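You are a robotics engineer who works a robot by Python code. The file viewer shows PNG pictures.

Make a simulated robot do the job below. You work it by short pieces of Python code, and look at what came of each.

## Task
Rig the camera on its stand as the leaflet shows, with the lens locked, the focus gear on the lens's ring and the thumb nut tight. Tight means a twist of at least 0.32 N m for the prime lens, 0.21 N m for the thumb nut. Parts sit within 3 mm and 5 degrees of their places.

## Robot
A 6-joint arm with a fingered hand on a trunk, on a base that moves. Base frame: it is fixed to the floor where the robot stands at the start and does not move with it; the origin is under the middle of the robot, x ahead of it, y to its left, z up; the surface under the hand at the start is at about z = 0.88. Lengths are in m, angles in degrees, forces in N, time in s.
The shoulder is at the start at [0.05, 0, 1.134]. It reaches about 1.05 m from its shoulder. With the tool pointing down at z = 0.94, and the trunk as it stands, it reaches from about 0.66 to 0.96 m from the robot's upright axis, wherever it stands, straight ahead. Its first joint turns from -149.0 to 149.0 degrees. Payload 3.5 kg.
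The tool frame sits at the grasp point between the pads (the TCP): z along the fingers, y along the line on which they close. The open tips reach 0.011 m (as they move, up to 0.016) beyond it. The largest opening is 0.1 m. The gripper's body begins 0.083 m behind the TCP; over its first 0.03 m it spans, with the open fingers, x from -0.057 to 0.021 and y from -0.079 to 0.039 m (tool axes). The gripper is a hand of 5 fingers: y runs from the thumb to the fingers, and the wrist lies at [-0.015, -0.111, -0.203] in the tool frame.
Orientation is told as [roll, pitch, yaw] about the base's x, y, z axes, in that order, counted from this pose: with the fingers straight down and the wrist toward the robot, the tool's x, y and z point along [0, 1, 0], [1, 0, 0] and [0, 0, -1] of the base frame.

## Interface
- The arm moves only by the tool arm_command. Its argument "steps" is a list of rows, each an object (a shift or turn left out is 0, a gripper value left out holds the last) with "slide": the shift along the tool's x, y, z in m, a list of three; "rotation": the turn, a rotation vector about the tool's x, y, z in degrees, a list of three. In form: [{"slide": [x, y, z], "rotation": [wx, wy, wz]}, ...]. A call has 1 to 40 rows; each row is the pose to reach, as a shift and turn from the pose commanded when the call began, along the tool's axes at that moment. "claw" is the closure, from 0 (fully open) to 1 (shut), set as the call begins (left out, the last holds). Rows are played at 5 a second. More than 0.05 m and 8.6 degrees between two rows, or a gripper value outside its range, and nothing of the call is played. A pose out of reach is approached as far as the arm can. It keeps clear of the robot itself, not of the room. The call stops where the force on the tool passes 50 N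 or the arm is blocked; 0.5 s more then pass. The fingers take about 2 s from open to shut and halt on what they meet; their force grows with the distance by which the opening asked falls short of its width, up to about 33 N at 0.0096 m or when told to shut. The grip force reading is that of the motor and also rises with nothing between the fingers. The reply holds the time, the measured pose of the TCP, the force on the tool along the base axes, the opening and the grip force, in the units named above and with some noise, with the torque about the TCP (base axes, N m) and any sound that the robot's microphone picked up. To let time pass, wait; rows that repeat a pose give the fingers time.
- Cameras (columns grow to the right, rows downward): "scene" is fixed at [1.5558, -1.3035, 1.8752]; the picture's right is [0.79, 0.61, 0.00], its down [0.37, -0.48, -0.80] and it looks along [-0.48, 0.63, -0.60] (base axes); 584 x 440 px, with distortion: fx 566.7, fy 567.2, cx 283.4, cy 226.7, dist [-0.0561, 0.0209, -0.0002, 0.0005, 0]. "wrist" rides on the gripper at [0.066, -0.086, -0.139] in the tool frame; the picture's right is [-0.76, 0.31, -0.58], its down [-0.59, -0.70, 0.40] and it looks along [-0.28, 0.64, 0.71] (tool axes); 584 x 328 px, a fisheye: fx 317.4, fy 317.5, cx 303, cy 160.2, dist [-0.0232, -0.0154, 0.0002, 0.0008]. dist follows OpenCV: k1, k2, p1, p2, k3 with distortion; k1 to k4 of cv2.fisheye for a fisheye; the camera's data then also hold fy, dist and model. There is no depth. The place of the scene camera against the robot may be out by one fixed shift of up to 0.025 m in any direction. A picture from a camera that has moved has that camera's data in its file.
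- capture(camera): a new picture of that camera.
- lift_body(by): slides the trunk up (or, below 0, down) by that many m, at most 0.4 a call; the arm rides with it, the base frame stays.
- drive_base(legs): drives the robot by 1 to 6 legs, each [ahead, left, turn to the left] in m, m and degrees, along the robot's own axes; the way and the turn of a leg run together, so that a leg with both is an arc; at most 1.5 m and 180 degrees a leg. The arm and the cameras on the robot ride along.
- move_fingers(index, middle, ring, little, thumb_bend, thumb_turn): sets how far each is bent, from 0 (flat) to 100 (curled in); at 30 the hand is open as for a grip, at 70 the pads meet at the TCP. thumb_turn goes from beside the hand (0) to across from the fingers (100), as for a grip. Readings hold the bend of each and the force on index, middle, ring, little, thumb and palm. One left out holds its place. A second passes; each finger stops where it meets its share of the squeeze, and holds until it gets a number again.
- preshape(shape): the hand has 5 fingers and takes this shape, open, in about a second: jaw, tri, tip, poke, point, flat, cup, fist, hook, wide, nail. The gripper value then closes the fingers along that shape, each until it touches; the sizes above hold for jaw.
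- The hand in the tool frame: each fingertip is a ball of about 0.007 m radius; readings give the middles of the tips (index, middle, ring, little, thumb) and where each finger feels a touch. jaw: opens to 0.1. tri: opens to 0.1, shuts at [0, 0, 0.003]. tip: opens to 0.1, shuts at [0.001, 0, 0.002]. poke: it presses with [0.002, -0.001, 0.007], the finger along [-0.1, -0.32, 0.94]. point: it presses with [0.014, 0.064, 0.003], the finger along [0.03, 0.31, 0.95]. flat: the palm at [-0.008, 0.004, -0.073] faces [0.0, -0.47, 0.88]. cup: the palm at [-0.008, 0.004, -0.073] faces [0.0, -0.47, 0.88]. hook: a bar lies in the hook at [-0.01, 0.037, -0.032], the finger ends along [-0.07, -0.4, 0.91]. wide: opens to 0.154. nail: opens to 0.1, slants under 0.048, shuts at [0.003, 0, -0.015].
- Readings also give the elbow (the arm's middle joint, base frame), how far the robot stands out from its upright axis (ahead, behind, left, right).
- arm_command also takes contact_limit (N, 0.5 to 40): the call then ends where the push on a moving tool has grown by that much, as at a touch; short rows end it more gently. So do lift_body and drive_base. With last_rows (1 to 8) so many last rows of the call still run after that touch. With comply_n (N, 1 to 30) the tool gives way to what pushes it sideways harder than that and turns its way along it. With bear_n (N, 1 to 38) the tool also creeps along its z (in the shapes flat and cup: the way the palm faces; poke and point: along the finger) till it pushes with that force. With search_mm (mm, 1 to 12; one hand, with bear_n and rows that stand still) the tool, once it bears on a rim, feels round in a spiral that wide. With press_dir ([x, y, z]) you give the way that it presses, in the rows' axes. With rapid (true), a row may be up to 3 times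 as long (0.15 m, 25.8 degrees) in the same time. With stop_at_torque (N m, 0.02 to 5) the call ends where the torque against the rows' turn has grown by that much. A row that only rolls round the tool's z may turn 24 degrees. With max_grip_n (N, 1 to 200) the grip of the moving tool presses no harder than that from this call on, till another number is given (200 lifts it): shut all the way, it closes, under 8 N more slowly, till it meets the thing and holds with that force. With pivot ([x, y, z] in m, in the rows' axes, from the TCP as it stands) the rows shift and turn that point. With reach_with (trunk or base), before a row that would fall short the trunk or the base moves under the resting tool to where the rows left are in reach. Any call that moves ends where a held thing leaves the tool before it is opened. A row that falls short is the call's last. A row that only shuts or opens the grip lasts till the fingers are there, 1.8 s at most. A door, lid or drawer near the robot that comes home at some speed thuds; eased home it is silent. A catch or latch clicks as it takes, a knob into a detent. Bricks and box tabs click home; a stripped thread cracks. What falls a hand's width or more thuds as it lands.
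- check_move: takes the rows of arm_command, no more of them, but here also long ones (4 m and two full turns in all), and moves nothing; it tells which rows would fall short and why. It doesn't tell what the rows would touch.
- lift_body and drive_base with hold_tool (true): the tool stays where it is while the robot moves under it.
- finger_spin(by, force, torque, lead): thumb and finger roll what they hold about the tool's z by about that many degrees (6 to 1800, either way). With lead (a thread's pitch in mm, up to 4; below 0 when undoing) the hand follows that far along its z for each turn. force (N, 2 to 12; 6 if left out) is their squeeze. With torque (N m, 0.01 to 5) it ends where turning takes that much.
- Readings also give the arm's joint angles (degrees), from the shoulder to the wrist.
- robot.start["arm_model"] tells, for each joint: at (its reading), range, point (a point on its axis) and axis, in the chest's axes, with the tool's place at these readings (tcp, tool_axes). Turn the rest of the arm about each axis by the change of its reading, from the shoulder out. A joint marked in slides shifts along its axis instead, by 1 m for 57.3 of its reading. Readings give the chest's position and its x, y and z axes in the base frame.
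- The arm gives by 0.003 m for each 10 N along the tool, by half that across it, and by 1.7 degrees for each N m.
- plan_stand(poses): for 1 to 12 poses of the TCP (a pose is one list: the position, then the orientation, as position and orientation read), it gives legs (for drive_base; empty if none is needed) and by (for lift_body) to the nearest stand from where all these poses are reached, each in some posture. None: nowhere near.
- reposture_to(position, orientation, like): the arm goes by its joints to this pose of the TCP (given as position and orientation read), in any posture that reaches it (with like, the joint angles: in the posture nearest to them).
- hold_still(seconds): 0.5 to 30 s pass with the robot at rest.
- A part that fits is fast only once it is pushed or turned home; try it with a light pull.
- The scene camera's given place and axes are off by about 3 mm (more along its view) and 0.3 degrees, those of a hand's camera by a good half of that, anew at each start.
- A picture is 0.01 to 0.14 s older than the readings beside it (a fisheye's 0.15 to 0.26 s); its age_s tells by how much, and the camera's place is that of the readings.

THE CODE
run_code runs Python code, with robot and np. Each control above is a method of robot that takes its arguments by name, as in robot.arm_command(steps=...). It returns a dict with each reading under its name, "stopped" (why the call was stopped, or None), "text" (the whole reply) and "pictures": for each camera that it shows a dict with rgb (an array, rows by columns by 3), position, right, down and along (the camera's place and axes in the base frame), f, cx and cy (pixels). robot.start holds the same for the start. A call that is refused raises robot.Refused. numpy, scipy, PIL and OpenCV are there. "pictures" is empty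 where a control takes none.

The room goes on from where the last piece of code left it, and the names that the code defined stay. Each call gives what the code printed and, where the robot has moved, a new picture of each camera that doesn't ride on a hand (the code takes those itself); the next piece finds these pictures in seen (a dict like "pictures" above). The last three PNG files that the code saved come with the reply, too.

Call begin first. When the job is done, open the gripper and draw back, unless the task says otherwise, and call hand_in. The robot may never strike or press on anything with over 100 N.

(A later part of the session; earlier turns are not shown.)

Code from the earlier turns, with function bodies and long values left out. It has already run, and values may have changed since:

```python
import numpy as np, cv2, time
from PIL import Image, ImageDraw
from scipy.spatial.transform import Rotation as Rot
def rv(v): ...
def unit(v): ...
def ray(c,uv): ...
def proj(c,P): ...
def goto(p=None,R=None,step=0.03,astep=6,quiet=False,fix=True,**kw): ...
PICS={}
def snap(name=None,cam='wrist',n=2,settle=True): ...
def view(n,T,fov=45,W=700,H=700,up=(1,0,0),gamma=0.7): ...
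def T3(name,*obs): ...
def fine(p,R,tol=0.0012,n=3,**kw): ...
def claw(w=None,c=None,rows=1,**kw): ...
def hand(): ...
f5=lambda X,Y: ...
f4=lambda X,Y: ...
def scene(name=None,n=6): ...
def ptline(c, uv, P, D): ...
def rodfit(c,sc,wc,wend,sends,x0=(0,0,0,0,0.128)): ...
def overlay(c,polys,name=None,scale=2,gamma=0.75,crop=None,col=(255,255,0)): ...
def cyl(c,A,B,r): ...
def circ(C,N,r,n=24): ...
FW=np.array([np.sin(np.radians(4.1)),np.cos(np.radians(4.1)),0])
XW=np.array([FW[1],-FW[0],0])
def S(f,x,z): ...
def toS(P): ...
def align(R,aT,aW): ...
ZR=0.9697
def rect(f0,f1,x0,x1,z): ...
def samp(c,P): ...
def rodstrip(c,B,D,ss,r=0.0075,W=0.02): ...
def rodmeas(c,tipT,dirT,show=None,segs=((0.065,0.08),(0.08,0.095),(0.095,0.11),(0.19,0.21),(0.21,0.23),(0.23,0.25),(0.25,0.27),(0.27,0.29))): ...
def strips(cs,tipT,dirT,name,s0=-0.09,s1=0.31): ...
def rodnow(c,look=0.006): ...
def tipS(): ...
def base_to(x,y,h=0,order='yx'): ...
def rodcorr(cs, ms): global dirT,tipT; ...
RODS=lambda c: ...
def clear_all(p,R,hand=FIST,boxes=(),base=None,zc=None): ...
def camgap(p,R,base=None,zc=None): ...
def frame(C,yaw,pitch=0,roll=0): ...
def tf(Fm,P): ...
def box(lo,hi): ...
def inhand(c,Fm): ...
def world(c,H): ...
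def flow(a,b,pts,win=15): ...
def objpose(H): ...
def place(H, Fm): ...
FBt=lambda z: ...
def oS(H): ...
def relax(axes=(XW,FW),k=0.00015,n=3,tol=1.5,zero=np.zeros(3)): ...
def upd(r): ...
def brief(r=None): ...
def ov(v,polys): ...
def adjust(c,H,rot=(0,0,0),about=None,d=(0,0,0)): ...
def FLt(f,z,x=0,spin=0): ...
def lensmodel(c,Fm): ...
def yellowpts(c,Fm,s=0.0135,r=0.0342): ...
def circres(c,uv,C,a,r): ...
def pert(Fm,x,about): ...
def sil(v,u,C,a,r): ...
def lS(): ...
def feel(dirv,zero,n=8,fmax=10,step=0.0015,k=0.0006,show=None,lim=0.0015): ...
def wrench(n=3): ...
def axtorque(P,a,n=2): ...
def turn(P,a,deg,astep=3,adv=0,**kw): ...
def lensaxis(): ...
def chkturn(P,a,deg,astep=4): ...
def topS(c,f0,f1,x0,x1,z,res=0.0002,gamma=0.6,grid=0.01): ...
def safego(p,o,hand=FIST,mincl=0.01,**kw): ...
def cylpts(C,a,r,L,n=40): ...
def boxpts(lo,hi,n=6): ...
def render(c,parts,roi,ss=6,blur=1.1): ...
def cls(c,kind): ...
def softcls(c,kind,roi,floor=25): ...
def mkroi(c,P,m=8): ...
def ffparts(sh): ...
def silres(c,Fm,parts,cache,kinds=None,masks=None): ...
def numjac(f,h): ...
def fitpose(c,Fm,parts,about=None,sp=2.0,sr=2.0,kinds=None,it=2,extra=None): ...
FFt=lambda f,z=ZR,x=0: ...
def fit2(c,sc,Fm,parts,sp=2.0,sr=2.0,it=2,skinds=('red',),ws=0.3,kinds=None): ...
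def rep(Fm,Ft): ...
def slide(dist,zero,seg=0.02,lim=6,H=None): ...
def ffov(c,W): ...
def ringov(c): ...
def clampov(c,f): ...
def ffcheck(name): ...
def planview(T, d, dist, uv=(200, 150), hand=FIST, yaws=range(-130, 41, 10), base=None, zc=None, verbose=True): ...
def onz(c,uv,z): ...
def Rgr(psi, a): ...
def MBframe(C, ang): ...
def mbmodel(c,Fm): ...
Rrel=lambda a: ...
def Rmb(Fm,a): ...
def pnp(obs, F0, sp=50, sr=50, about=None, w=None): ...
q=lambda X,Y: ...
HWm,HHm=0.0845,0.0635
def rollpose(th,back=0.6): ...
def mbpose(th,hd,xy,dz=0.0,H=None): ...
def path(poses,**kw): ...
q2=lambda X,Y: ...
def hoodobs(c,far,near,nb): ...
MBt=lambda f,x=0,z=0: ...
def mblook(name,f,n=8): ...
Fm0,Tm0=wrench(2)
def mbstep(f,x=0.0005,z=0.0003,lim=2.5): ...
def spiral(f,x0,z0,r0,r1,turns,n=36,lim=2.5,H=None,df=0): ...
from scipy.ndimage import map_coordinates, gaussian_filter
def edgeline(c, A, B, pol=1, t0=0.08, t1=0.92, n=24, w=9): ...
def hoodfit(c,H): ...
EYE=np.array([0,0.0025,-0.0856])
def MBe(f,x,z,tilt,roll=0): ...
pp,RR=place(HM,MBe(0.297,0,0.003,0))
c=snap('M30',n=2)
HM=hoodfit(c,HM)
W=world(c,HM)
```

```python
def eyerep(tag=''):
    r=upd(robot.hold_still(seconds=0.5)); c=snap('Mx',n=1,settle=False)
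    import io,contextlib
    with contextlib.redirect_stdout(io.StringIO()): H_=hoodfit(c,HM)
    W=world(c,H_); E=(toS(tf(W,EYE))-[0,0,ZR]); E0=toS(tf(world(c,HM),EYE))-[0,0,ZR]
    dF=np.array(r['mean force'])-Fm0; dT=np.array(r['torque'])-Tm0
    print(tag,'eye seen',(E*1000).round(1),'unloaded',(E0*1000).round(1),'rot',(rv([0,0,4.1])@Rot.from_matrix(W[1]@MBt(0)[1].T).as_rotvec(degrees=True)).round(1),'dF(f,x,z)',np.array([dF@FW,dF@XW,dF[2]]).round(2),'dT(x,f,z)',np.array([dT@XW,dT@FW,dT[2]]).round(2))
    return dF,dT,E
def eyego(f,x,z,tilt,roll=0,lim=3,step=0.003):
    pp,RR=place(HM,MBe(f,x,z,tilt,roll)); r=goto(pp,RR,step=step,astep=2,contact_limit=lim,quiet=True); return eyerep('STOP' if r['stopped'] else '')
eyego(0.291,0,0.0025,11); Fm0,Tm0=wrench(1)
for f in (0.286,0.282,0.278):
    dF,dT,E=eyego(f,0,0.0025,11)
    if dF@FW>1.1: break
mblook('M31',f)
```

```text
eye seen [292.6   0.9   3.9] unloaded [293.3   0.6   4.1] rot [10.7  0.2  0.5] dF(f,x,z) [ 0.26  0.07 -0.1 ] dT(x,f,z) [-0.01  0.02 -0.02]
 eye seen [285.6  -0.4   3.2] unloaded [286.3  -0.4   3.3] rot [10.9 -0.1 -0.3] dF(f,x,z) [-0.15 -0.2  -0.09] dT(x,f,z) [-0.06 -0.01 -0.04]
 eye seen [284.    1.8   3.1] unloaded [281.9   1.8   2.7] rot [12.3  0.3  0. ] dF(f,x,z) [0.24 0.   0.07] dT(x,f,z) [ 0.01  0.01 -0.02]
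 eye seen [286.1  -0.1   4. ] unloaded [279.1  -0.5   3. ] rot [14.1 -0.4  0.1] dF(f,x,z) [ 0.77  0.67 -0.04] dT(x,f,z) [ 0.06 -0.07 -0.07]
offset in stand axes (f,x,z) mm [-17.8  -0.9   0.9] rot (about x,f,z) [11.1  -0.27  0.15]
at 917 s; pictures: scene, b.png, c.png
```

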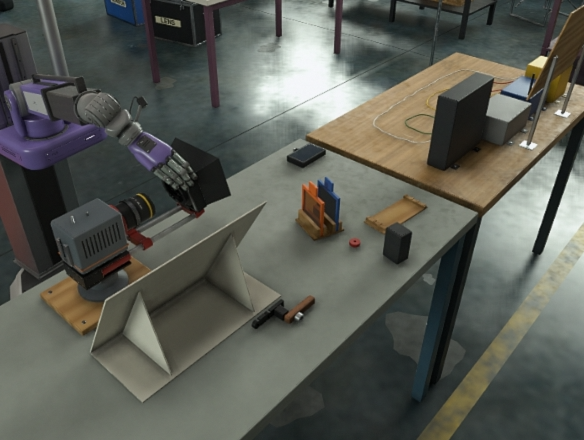

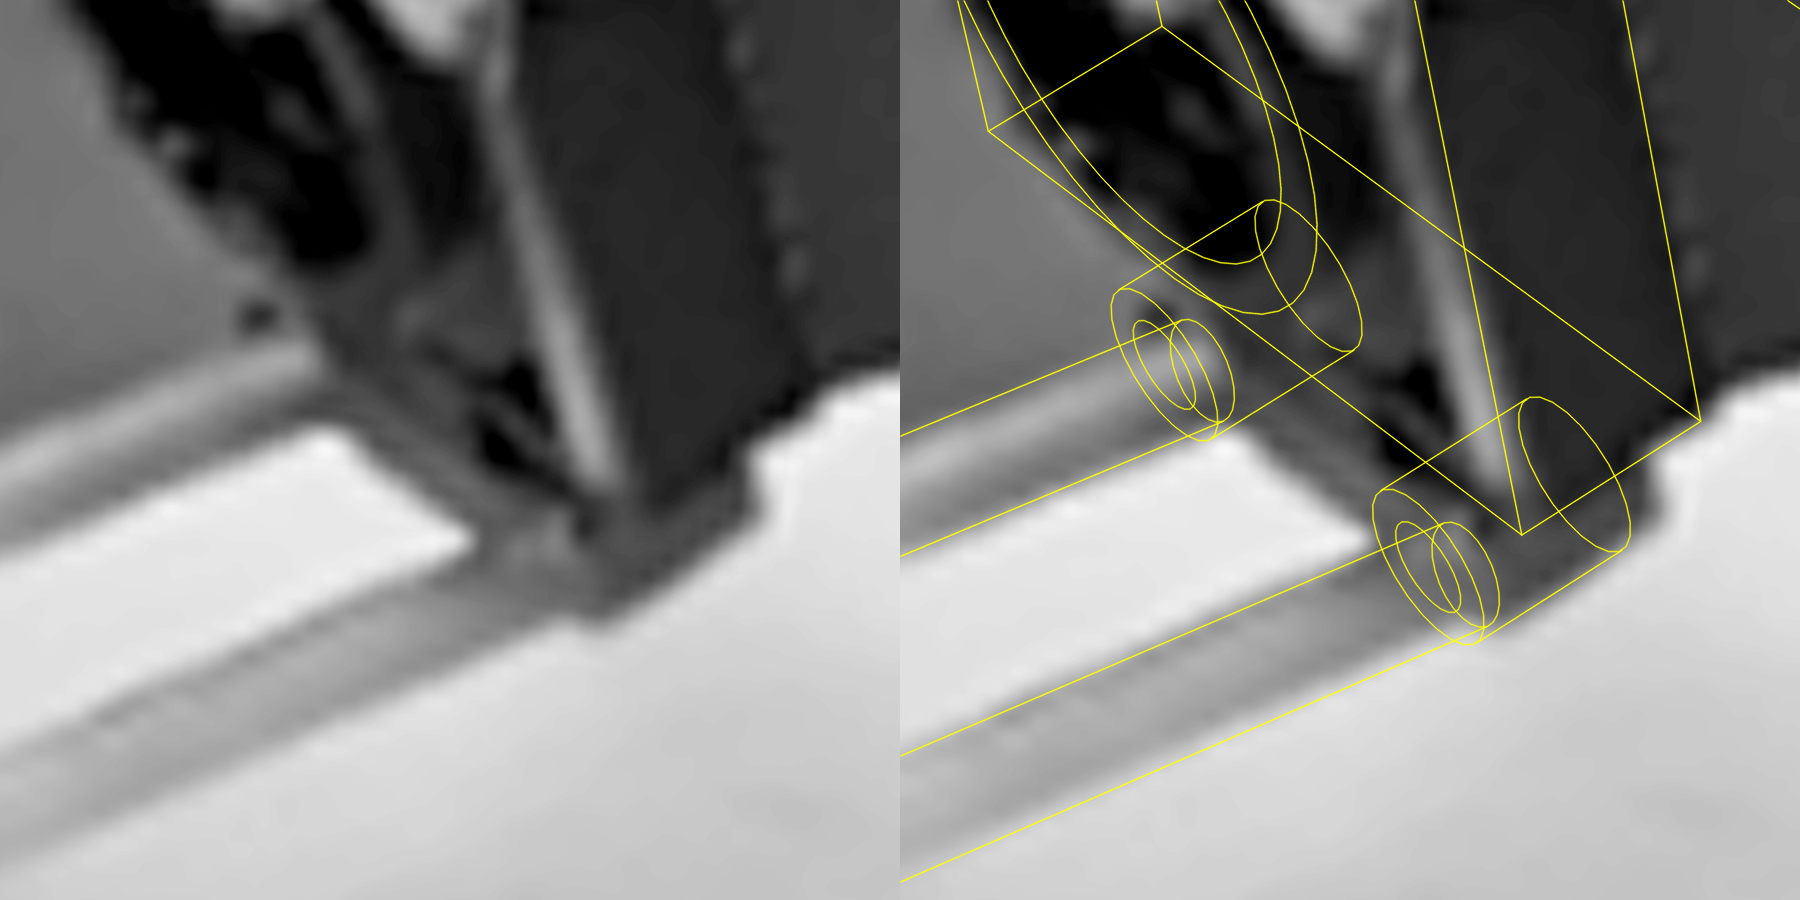

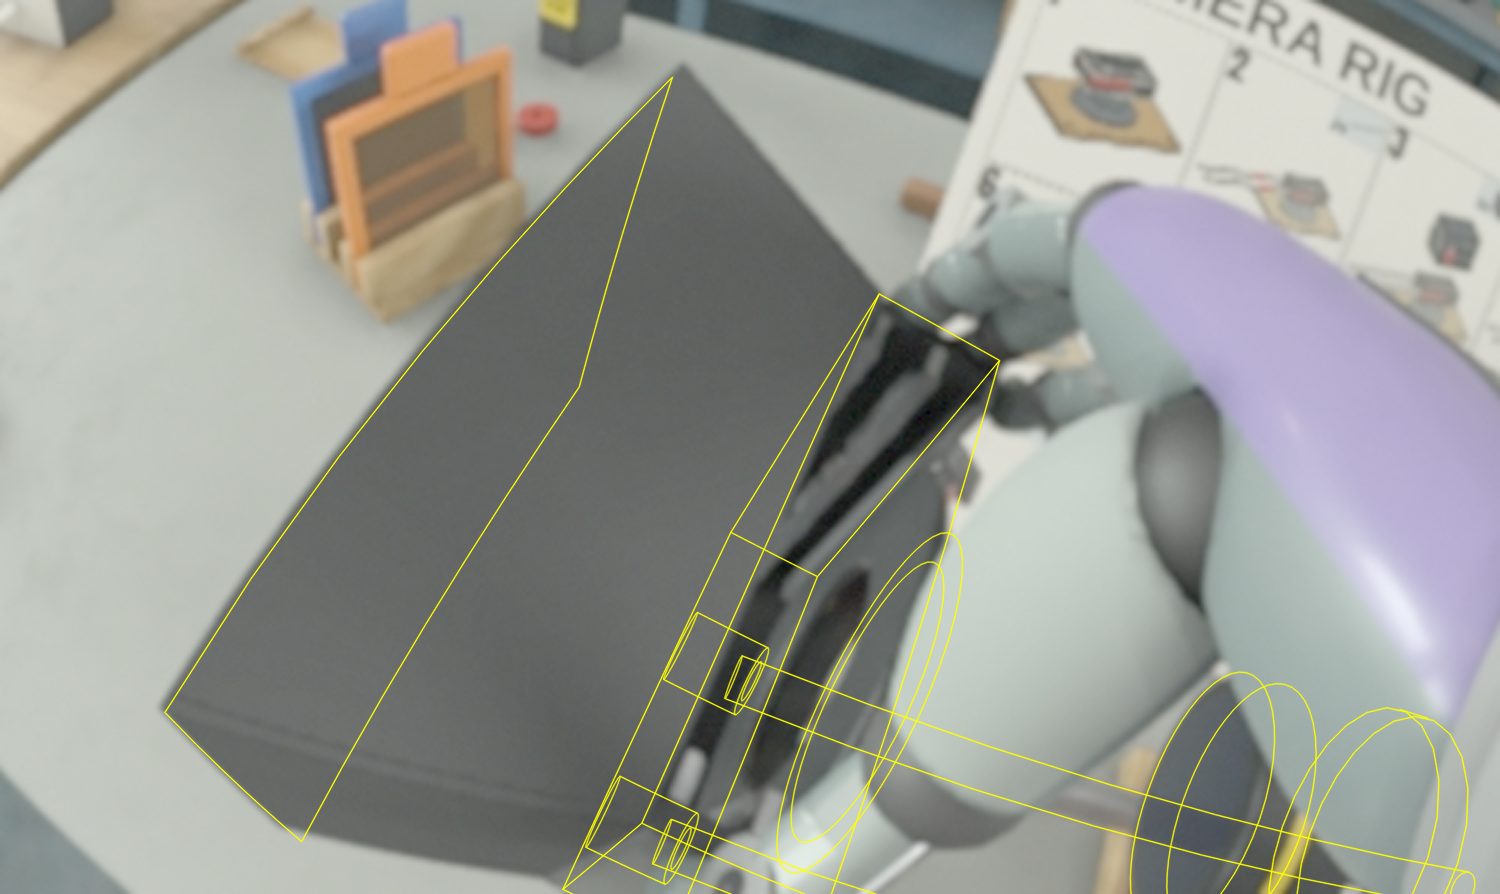

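```python
for z in (0.0005,-0.0015,-0.0035):
    dF,dT,E=eyego(0.277,0,z,11,lim=3.5)
    if dF[2]>1.8: break
hand()
mblook('M32',0.277)
```

```text
eye seen [285.1   0.2   3.6] unloaded [275.8  -0.5   2.3] rot [14.9 -0.2  0. ] dF(f,x,z) [ 0.97  0.89 -0.05] dT(x,f,z) [ 0.12 -0.09 -0.07]
 eye seen [281.5   0.1  -0.6] unloaded [276.6  -0.6  -1. ] rot [13.2 -0.2  0.5] dF(f,x,z) [ 0.47 -0.54  0.59] dT(x,f,z) [ 0.08  0.01 -0.09]
STOP eye seen [281.7   1.9  -0.3] unloaded [275.7   1.6  -1. ] rot [13.4  0.1  0.4] dF(f,x,z) [ 0.86 -0.44  1.97] dT(x,f,z) [ 0.01  0.   -0.02]
bend [25.0, 26.0, 26.0, 22.0, 0.0, 100.0] ff [18.6, 11.9, 0.1, 0.0, 31.2, 0.0] tips [[0.0065, 0.0649, -0.0072], [-0.0109, 0.0653, -0.0022], [-0.0277, 0.0636, -0.0029], [-0.0442, 0.0607, -0.0252], [0.0003, -0.0656, -0.0018]] {'touch': [[0.0055, 0.0601, -0.0097], [-0.0106, 0.0599, -0.0089], None, None, [0.0004, -0.0624, -0.0089]]}
offset in stand axes (f,x,z) mm [-19.9   1.8  -3. ] rot (about x,f,z) [10.87  0.18 -0.04]
at 921 s; pictures: scene, b.png, c.png
```

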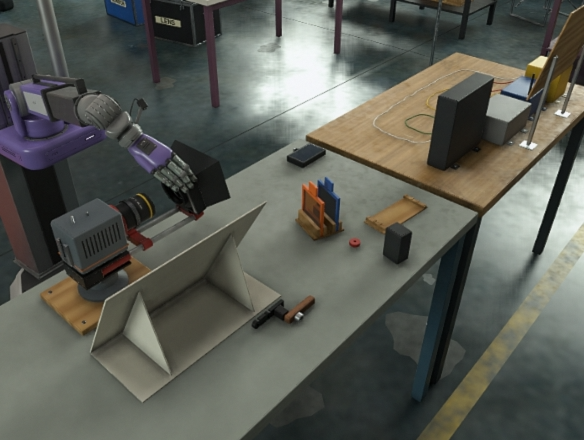

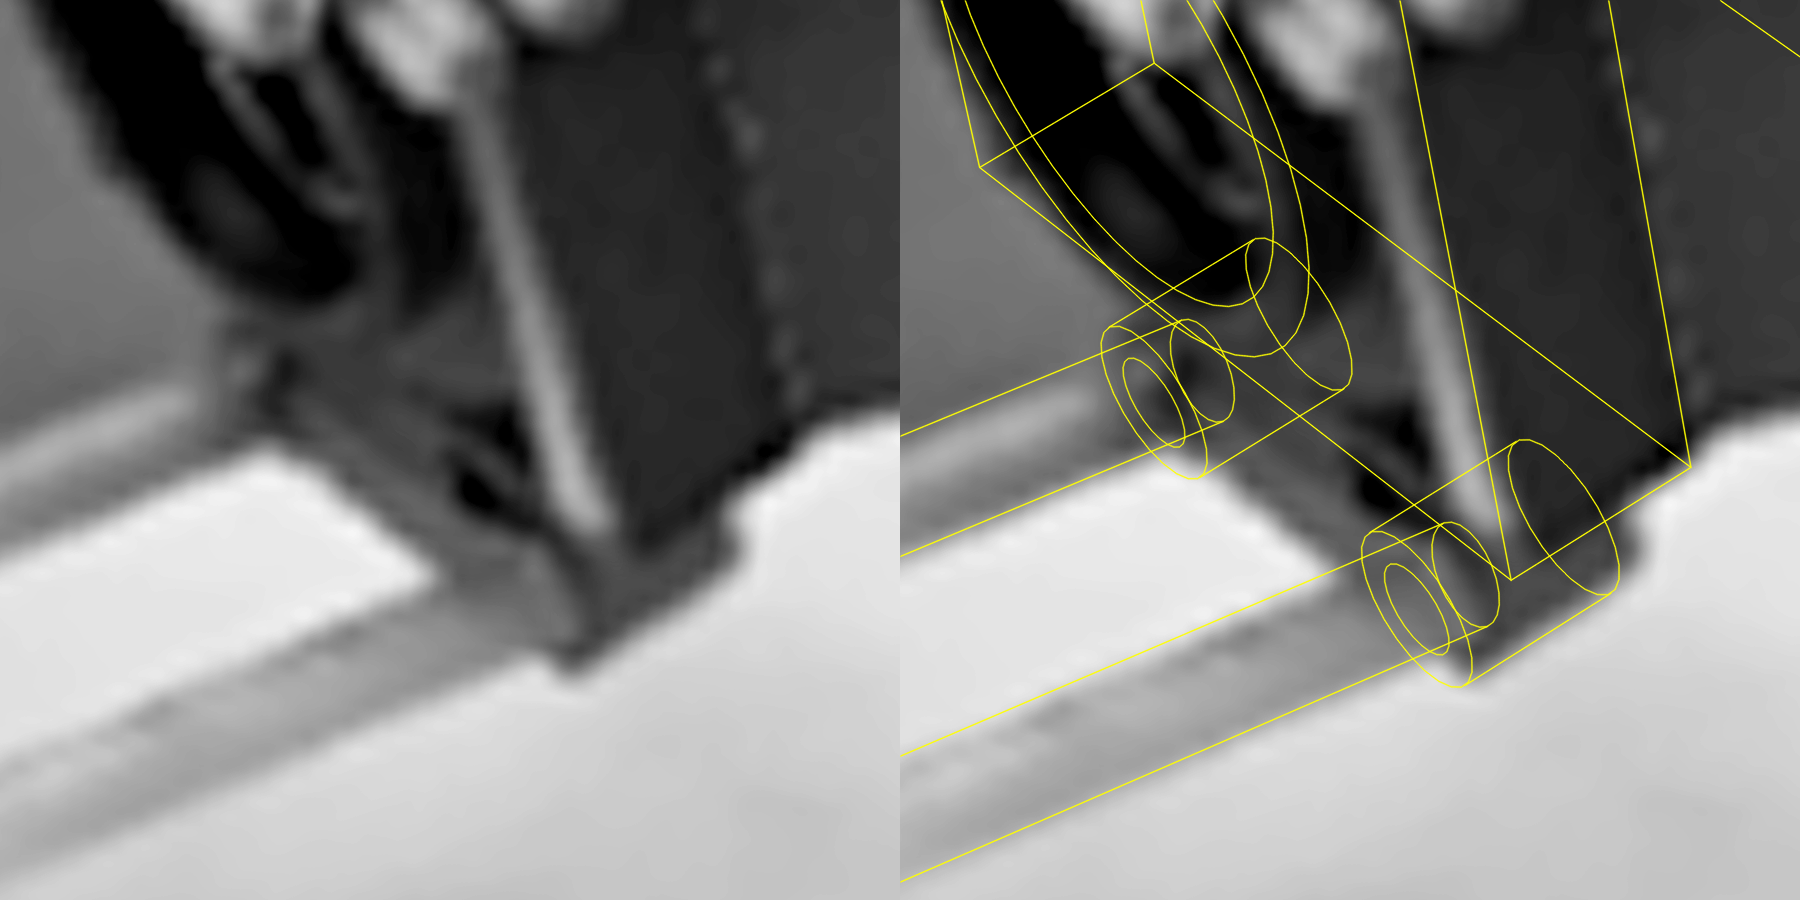

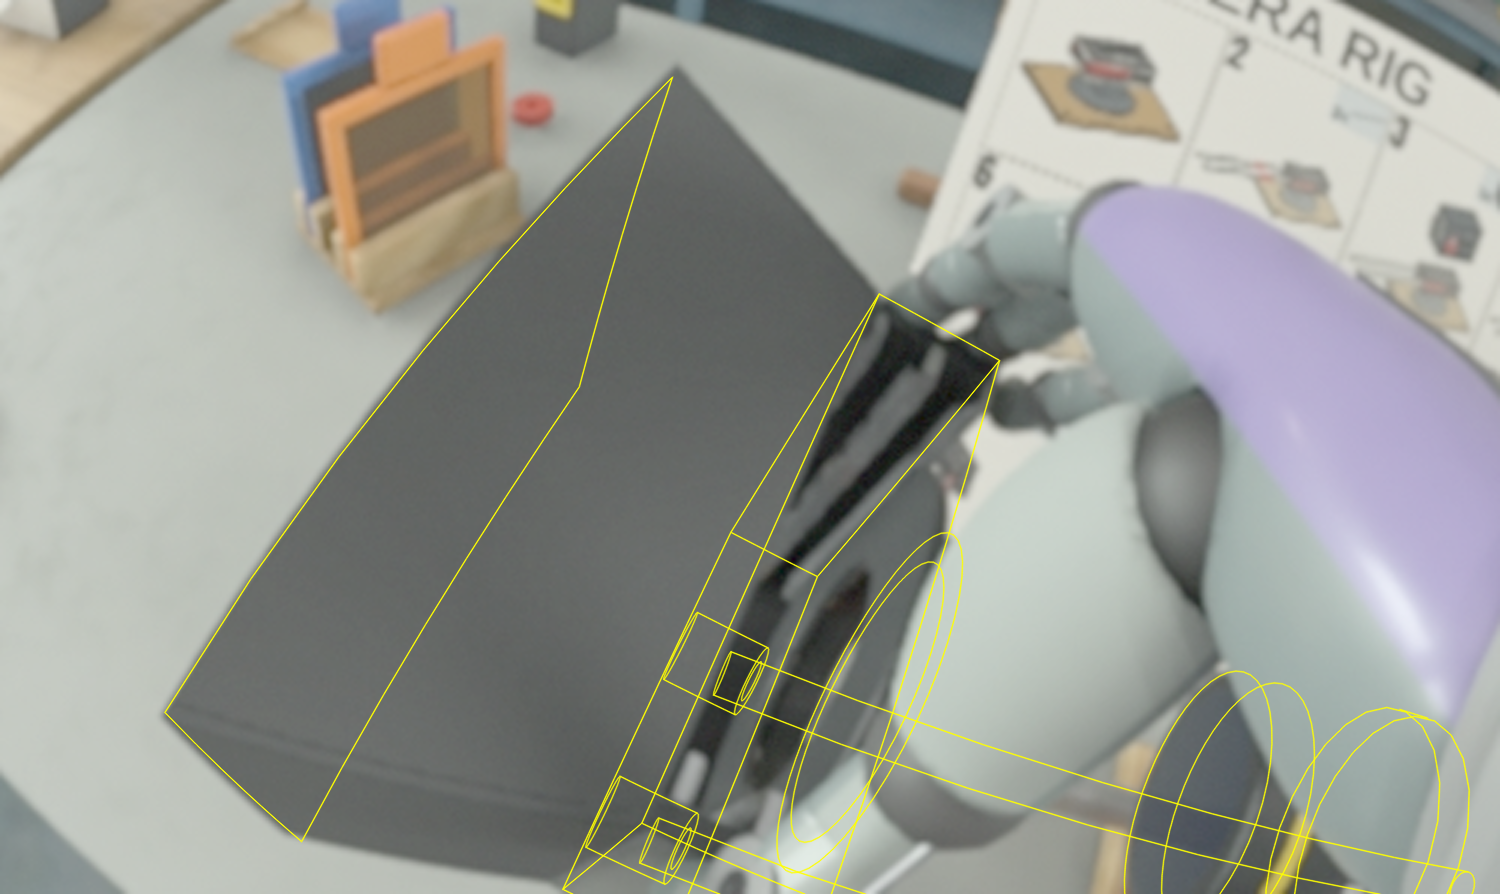

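```python
for f,t in ((0.275,7),(0.273,3),(0.270,0),(0.264,-1.5)):
    dF,dT,E=eyego(f,0.0006,-0.0004,t,lim=4)
    if dF@FW>2 or abs(dF[2])>4: break
hand()
mblook('M33',f)
```

```text
eye seen [280.4   1.   -0.5] unloaded [273.4   0.7  -1. ] rot [10.  -0.2  0.1] dF(f,x,z) [ 0.9  -0.01  1.41] dT(x,f,z) [ 0.03 -0.08 -0.02]
 eye seen [276.1   0.2  -0.1] unloaded [273.6  -0.5  -0. ] rot [ 3.8 -0.6  0.1] dF(f,x,z) [-0.4   1.22  1.47] dT(x,f,z) [ 0.03 -0.21 -0.03]
 eye seen [271.   -0.1  -1.2] unloaded [269.5  -0.9  -1.2] rot [ 0.8 -0.1  0.4] dF(f,x,z) [-0.35  0.38  0.52] dT(x,f,z) [ 0.04 -0.18 -0.05]
 eye seen [267.1   0.6   1. ] unloaded [264.    0.1   1.2] rot [-0.   0.  -0.3] dF(f,x,z) [-0.05 -0.05 -1.59] dT(x,f,z) [ 0.   -0.05 -0.07]
bend [25.0, 26.0, 26.0, 22.0, 0.0, 100.0] ff [19.2, 10.7, 0.1, 0.0, 30.2, 0.1] tips [[0.0065, 0.0649, -0.0072], [-0.0115, 0.0651, -0.0021], [-0.0277, 0.0636, -0.0029], [-0.0442, 0.0607, -0.0252], [0.0012, -0.0656, -0.0006]] {'touch': [[0.0068, 0.0601, -0.0097], [-0.0108, 0.0599, -0.0088], None, None, [-0.0001, -0.0621, -0.0076]]}
offset in stand axes (f,x,z) mm [-0.6  0.4  1.3] rot (about x,f,z) [-1.28  0.19 -0.21]
at 927 s; pictures: scene, b.png, c.png
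```

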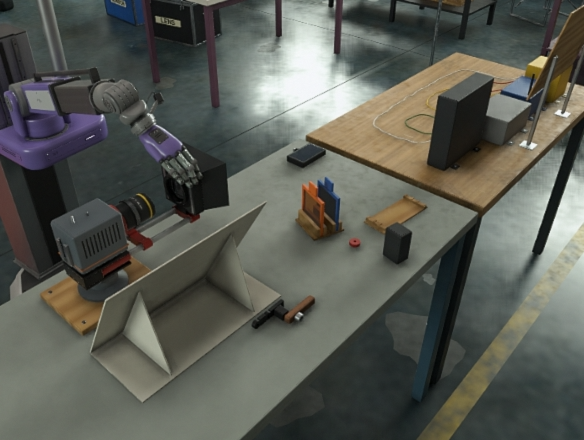

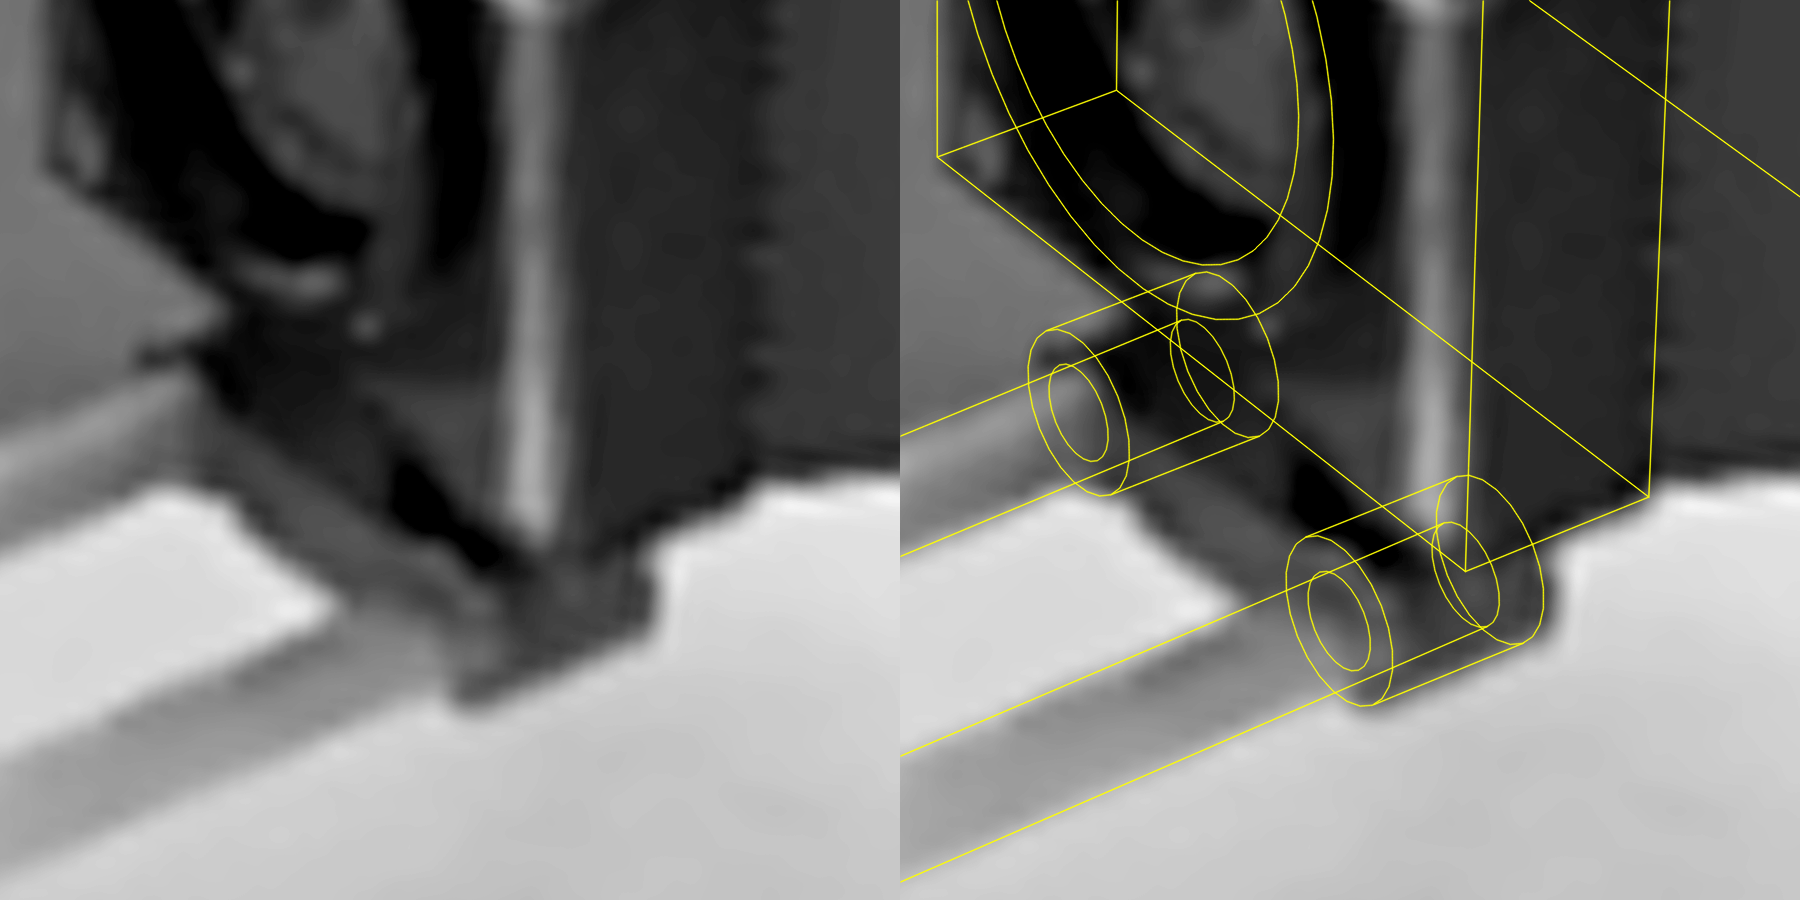

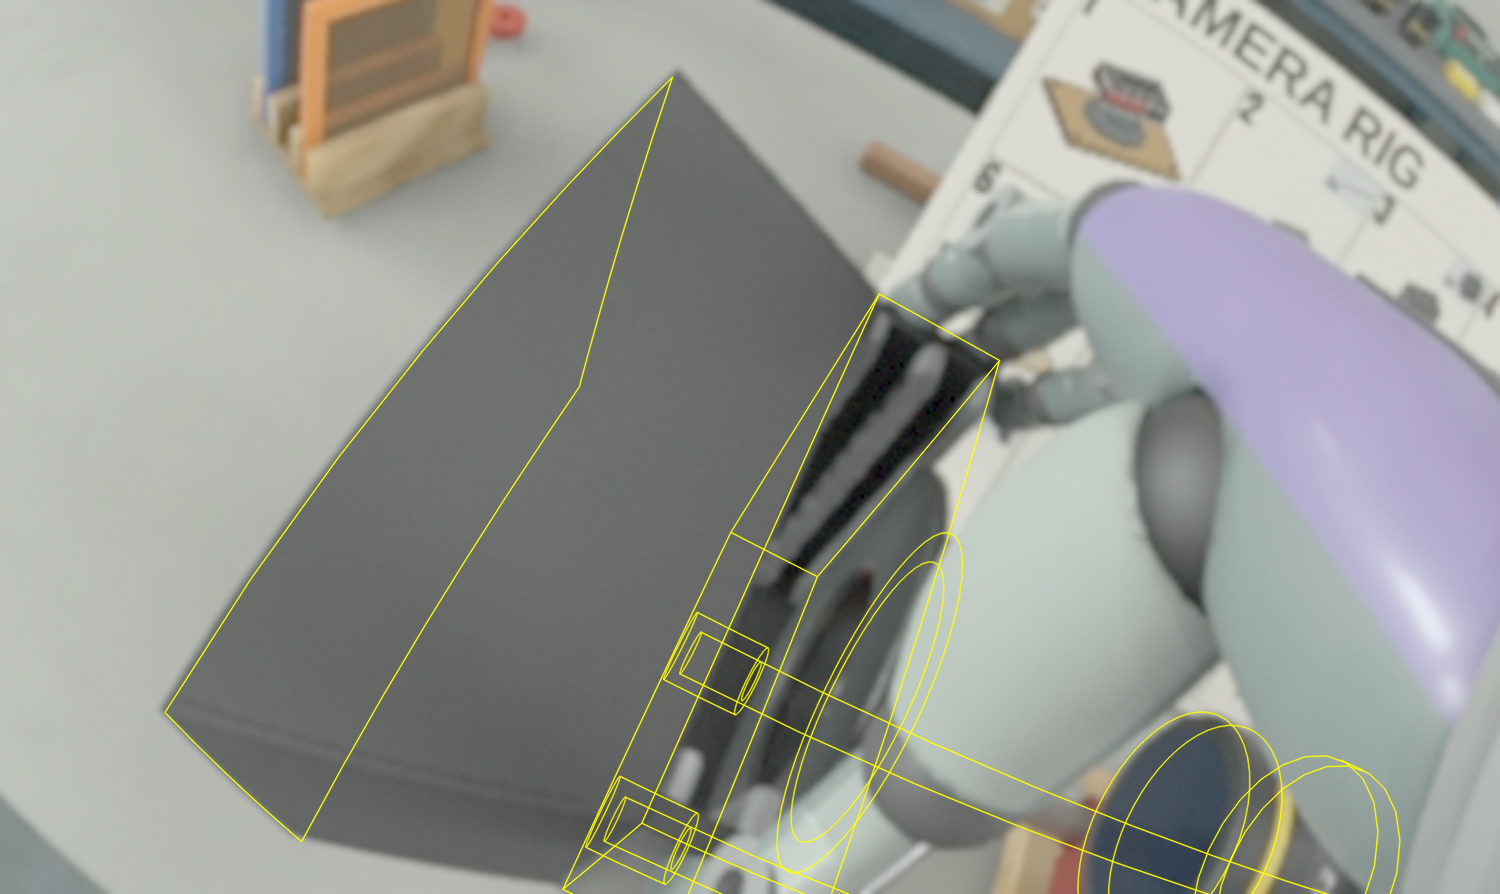

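```python
xx,zz=0.0008,-0.0003
for f in (0.250,0.235,0.220,0.205,0.192,0.182):
    dF,dT,E=eyego(f,xx,zz,-2,lim=4,step=0.004)
    xx+=np.clip(0.0002*(dF@XW),-0.0005,0.0005); zz+=np.clip(0.0002*(dF[2]-0.5),-0.0005,0.0005)
    if E[0]-f>0.008 or dF@FW>2.5: break
hand(); print(xx,zz)
c=snap('M34',n=2,settle=False); s=scene('sM34',n=8); W=world(c,hoodfit(c,HM))
v=view(s,S(0.19,0,1.03),fov=9,W=900,H=900,up=(0,0,1),gamma=0.55)
Image.fromarray(np.hstack([v['rgb'],overlay(v,mbmodel(v,W)+ringov(v),scale=1,gamma=1)])).save('b.png')
Image.fromarray(overlay(c,[],scale=3,gamma=0.45,crop=(20,30,520,328))).save('c.png')
```

```text
eye seen [256.5   3.2   0.7] unloaded [251.1   3.2   1.1] rot [-0.2  0.1  0.2] dF(f,x,z) [ 0.56 -1.39 -1.58] dT(x,f,z) [ 0.06  0.06 -0.08]
 eye seen [236.    0.3  -0.2] unloaded [233.3  -0.5  -0.1] rot [-0.9 -0.8  0.1] dF(f,x,z) [-0.21  1.09  1.71] dT(x,f,z) [ 0.06 -0.16 -0.02]
STOP eye seen [228.8   0.7   0.5] unloaded [223.    0.8   1. ] rot [ 0.4  0.2 -0. ] dF(f,x,z) [0.57 0.03 2.39] dT(x,f,z) [ 0.04 -0.13  0.  ]
bend [25.0, 26.0, 26.0, 22.0, 0.0, 100.0] ff [18.9, 11.1, 0.1, 0.1, 29.6, 0.0] tips [[0.0065, 0.0656, -0.0072], [-0.0119, 0.0649, -0.0019], [-0.0277, 0.0636, -0.0029], [-0.0442, 0.0607, -0.0252], [0.0015, -0.0648, -0.0024]] {'touch': [[0.006, 0.0598, -0.0102], [-0.0106, 0.0604, -0.0086], None, None, [-0.0001, -0.0612, -0.0082]]}
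0.0007446659675823553 -9.6e-05
corners [[246.5, 50.7], [71.5, 264.6], [113.8, 305.9]] tcp in box [0.0012 0.0159 0.0425] rot [-1.72 12.57 -0.93]
at 933 s; pictures: scene, b.png, c.png
```

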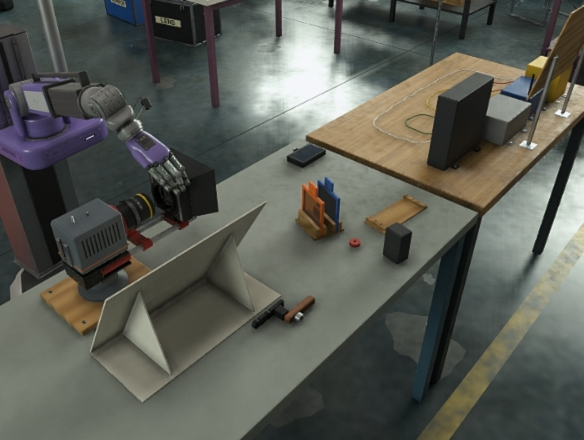

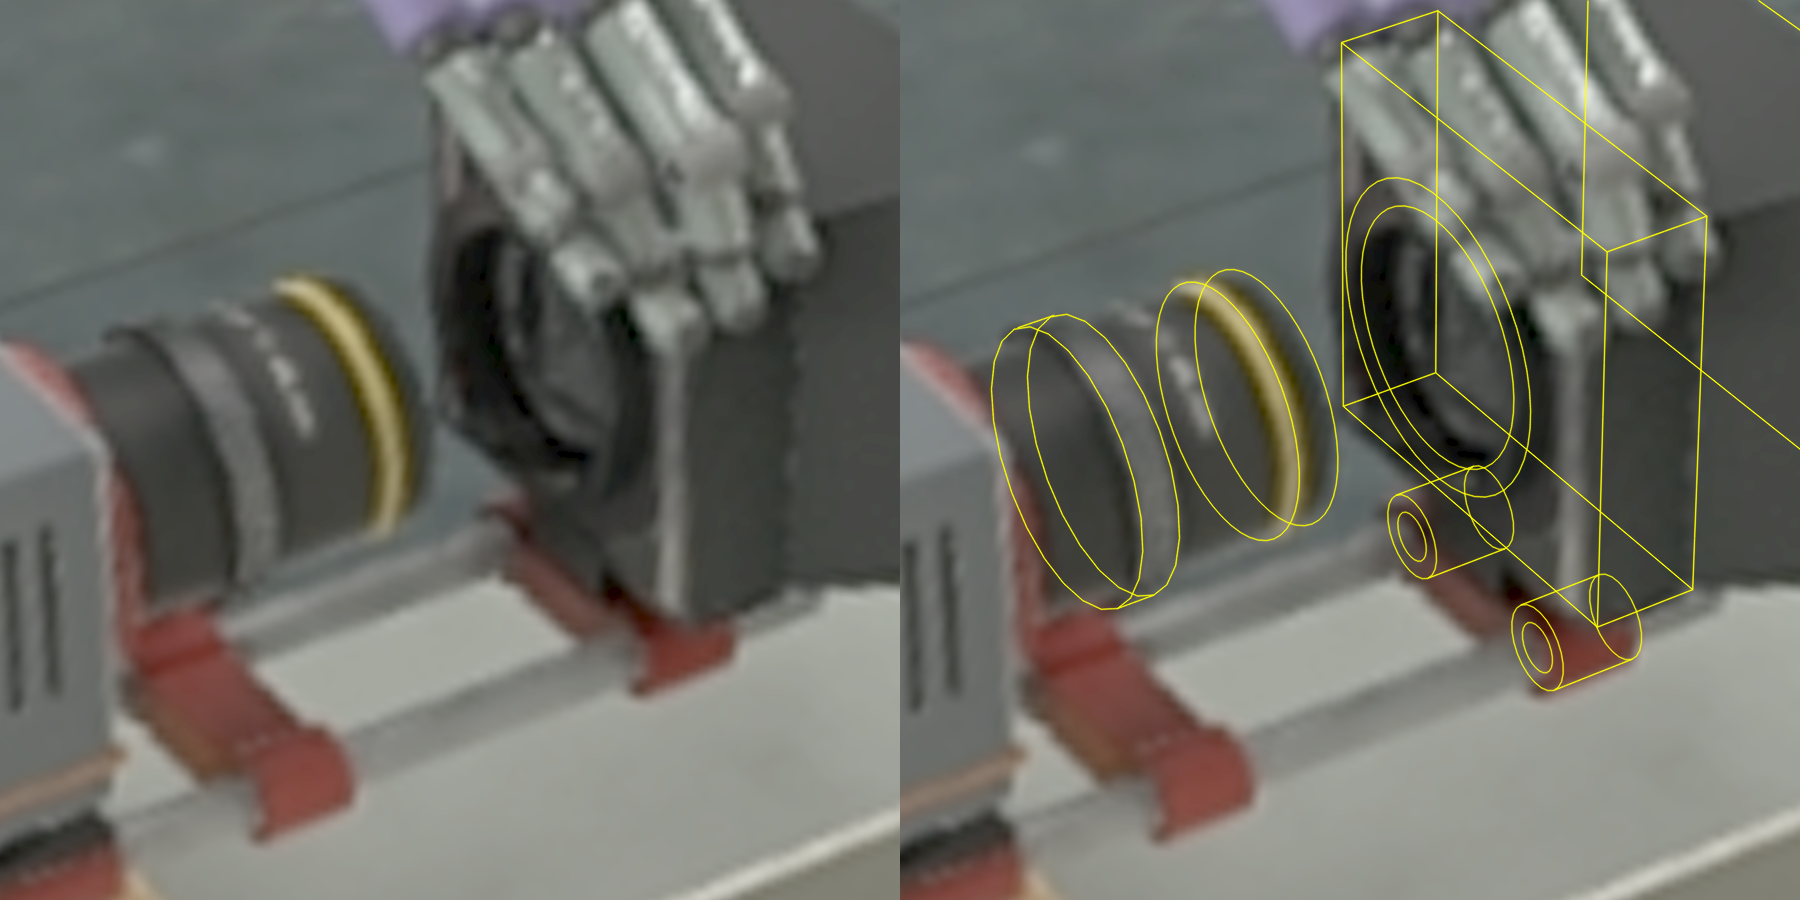

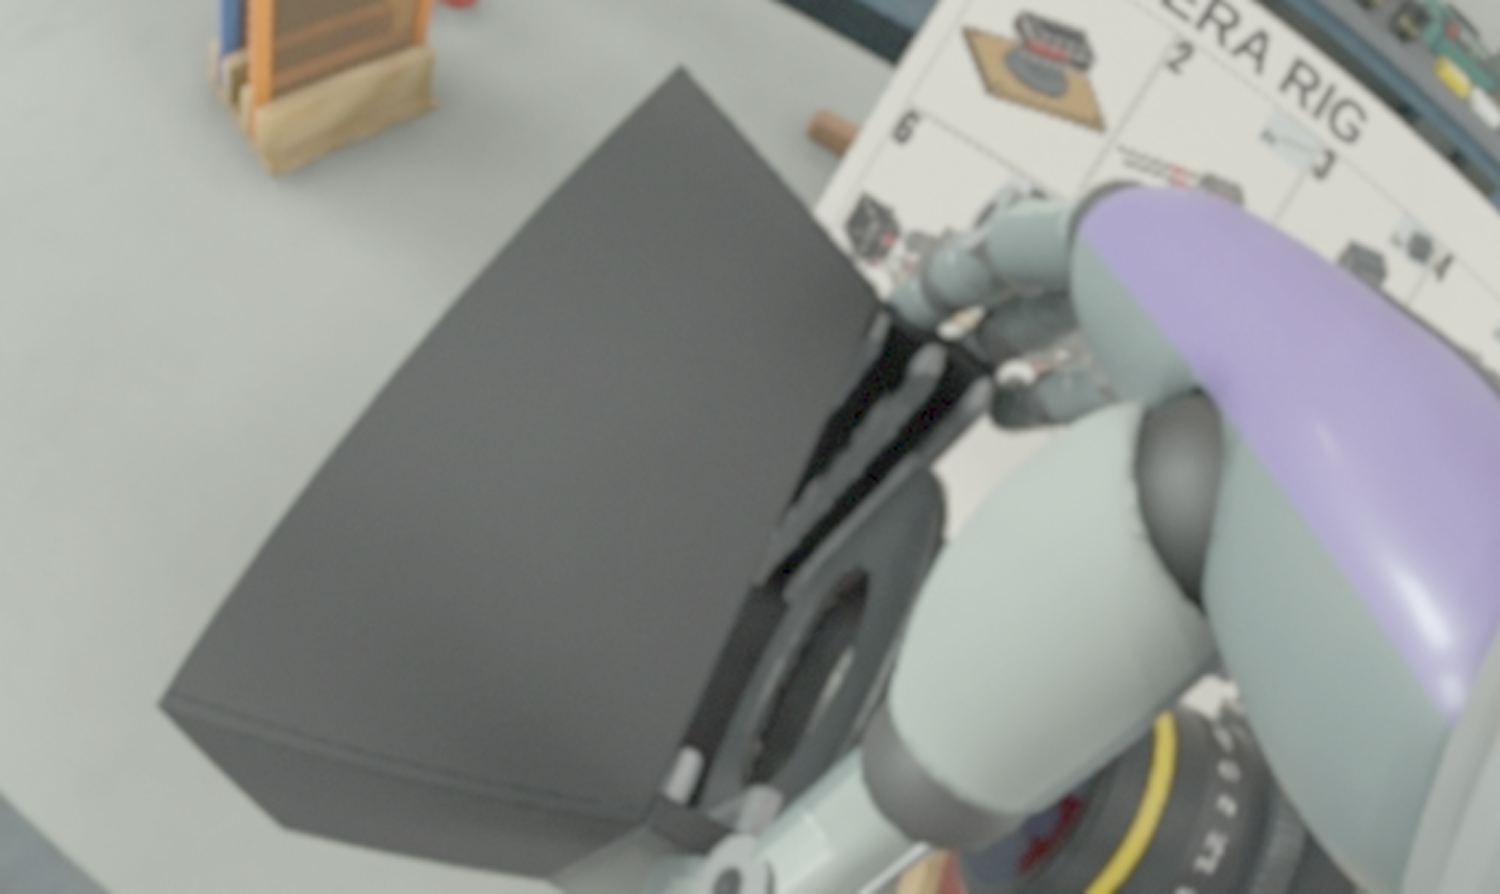

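```python
xx,zz=0.0008,0.0006
for f in (0.210,0.196,0.184):
    dF,dT,E=eyego(f,xx,zz,-2,lim=6,step=0.004)
    xx+=np.clip(0.0002*(dF@XW),-0.0005,0.0005); zz+=np.clip(0.0002*(dF[2]-0.5),-0.0005,0.0005)
    if E[0]-f>0.009 or dF@FW>2.5: break
hand(); print(xx,zz)
def mblook2(name):
    c=snap(name,n=2,settle=False); s=scene('s'+name,n=8); W=world(c,hoodfit(c,HM))
    v=view(s,S(0.17,0,1.03),fov=8,W=900,H=900,up=(0,0,1),gamma=0.55)
    Image.fromarray(np.hstack([v['rgb'],overlay(v,mbmodel(v,W)+ringov(v),scale=1,gamma=1)])).save('b.png')
    Image.fromarray(overlay(c,[],scale=3,gamma=0.45,crop=(20,30,520,328))).save('c.png')
mblook2('M35')
```

```text
eye seen [212.1   0.6  -0. ] unloaded [208.7   0.1   0.4] rot [-0.6  0.   0.1] dF(f,x,z) [-0.07  0.52  0.96] dT(x,f,z) [ 0.03 -0.09 -0.02]
STOP eye seen [210.9   0.6   0.3] unloaded [200.3   1.2   0.6] rot [ 1.8 -0.2 -0.4] dF(f,x,z) [4.22 0.59 4.26] dT(x,f,z) [0.05 0.01 0.03]
bend [25.0, 26.0, 26.0, 22.0, 0.0, 100.0] ff [18.4, 11.5, 0.1, 0.1, 29.4, 0.0] tips [[0.0071, 0.0652, -0.0072], [-0.0101, 0.065, -0.0018], [-0.0277, 0.0636, -0.0029], [-0.0442, 0.0607, -0.0252], [0.0017, -0.0648, -0.0017]] {'touch': [[0.007, 0.06, -0.0103], [-0.0104, 0.06, -0.009], None, None, [0.0009, -0.0624, -0.0081]]}
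0.0010212274944225233 0.001192
corners [[247.2, 48.0], [68.1, 260.4], [108.3, 302.0]] tcp in box [0.0014 0.0145 0.0423] rot [-1.82 11.04 -1.29]
at 937 s; pictures: scene, b.png, c.png
```

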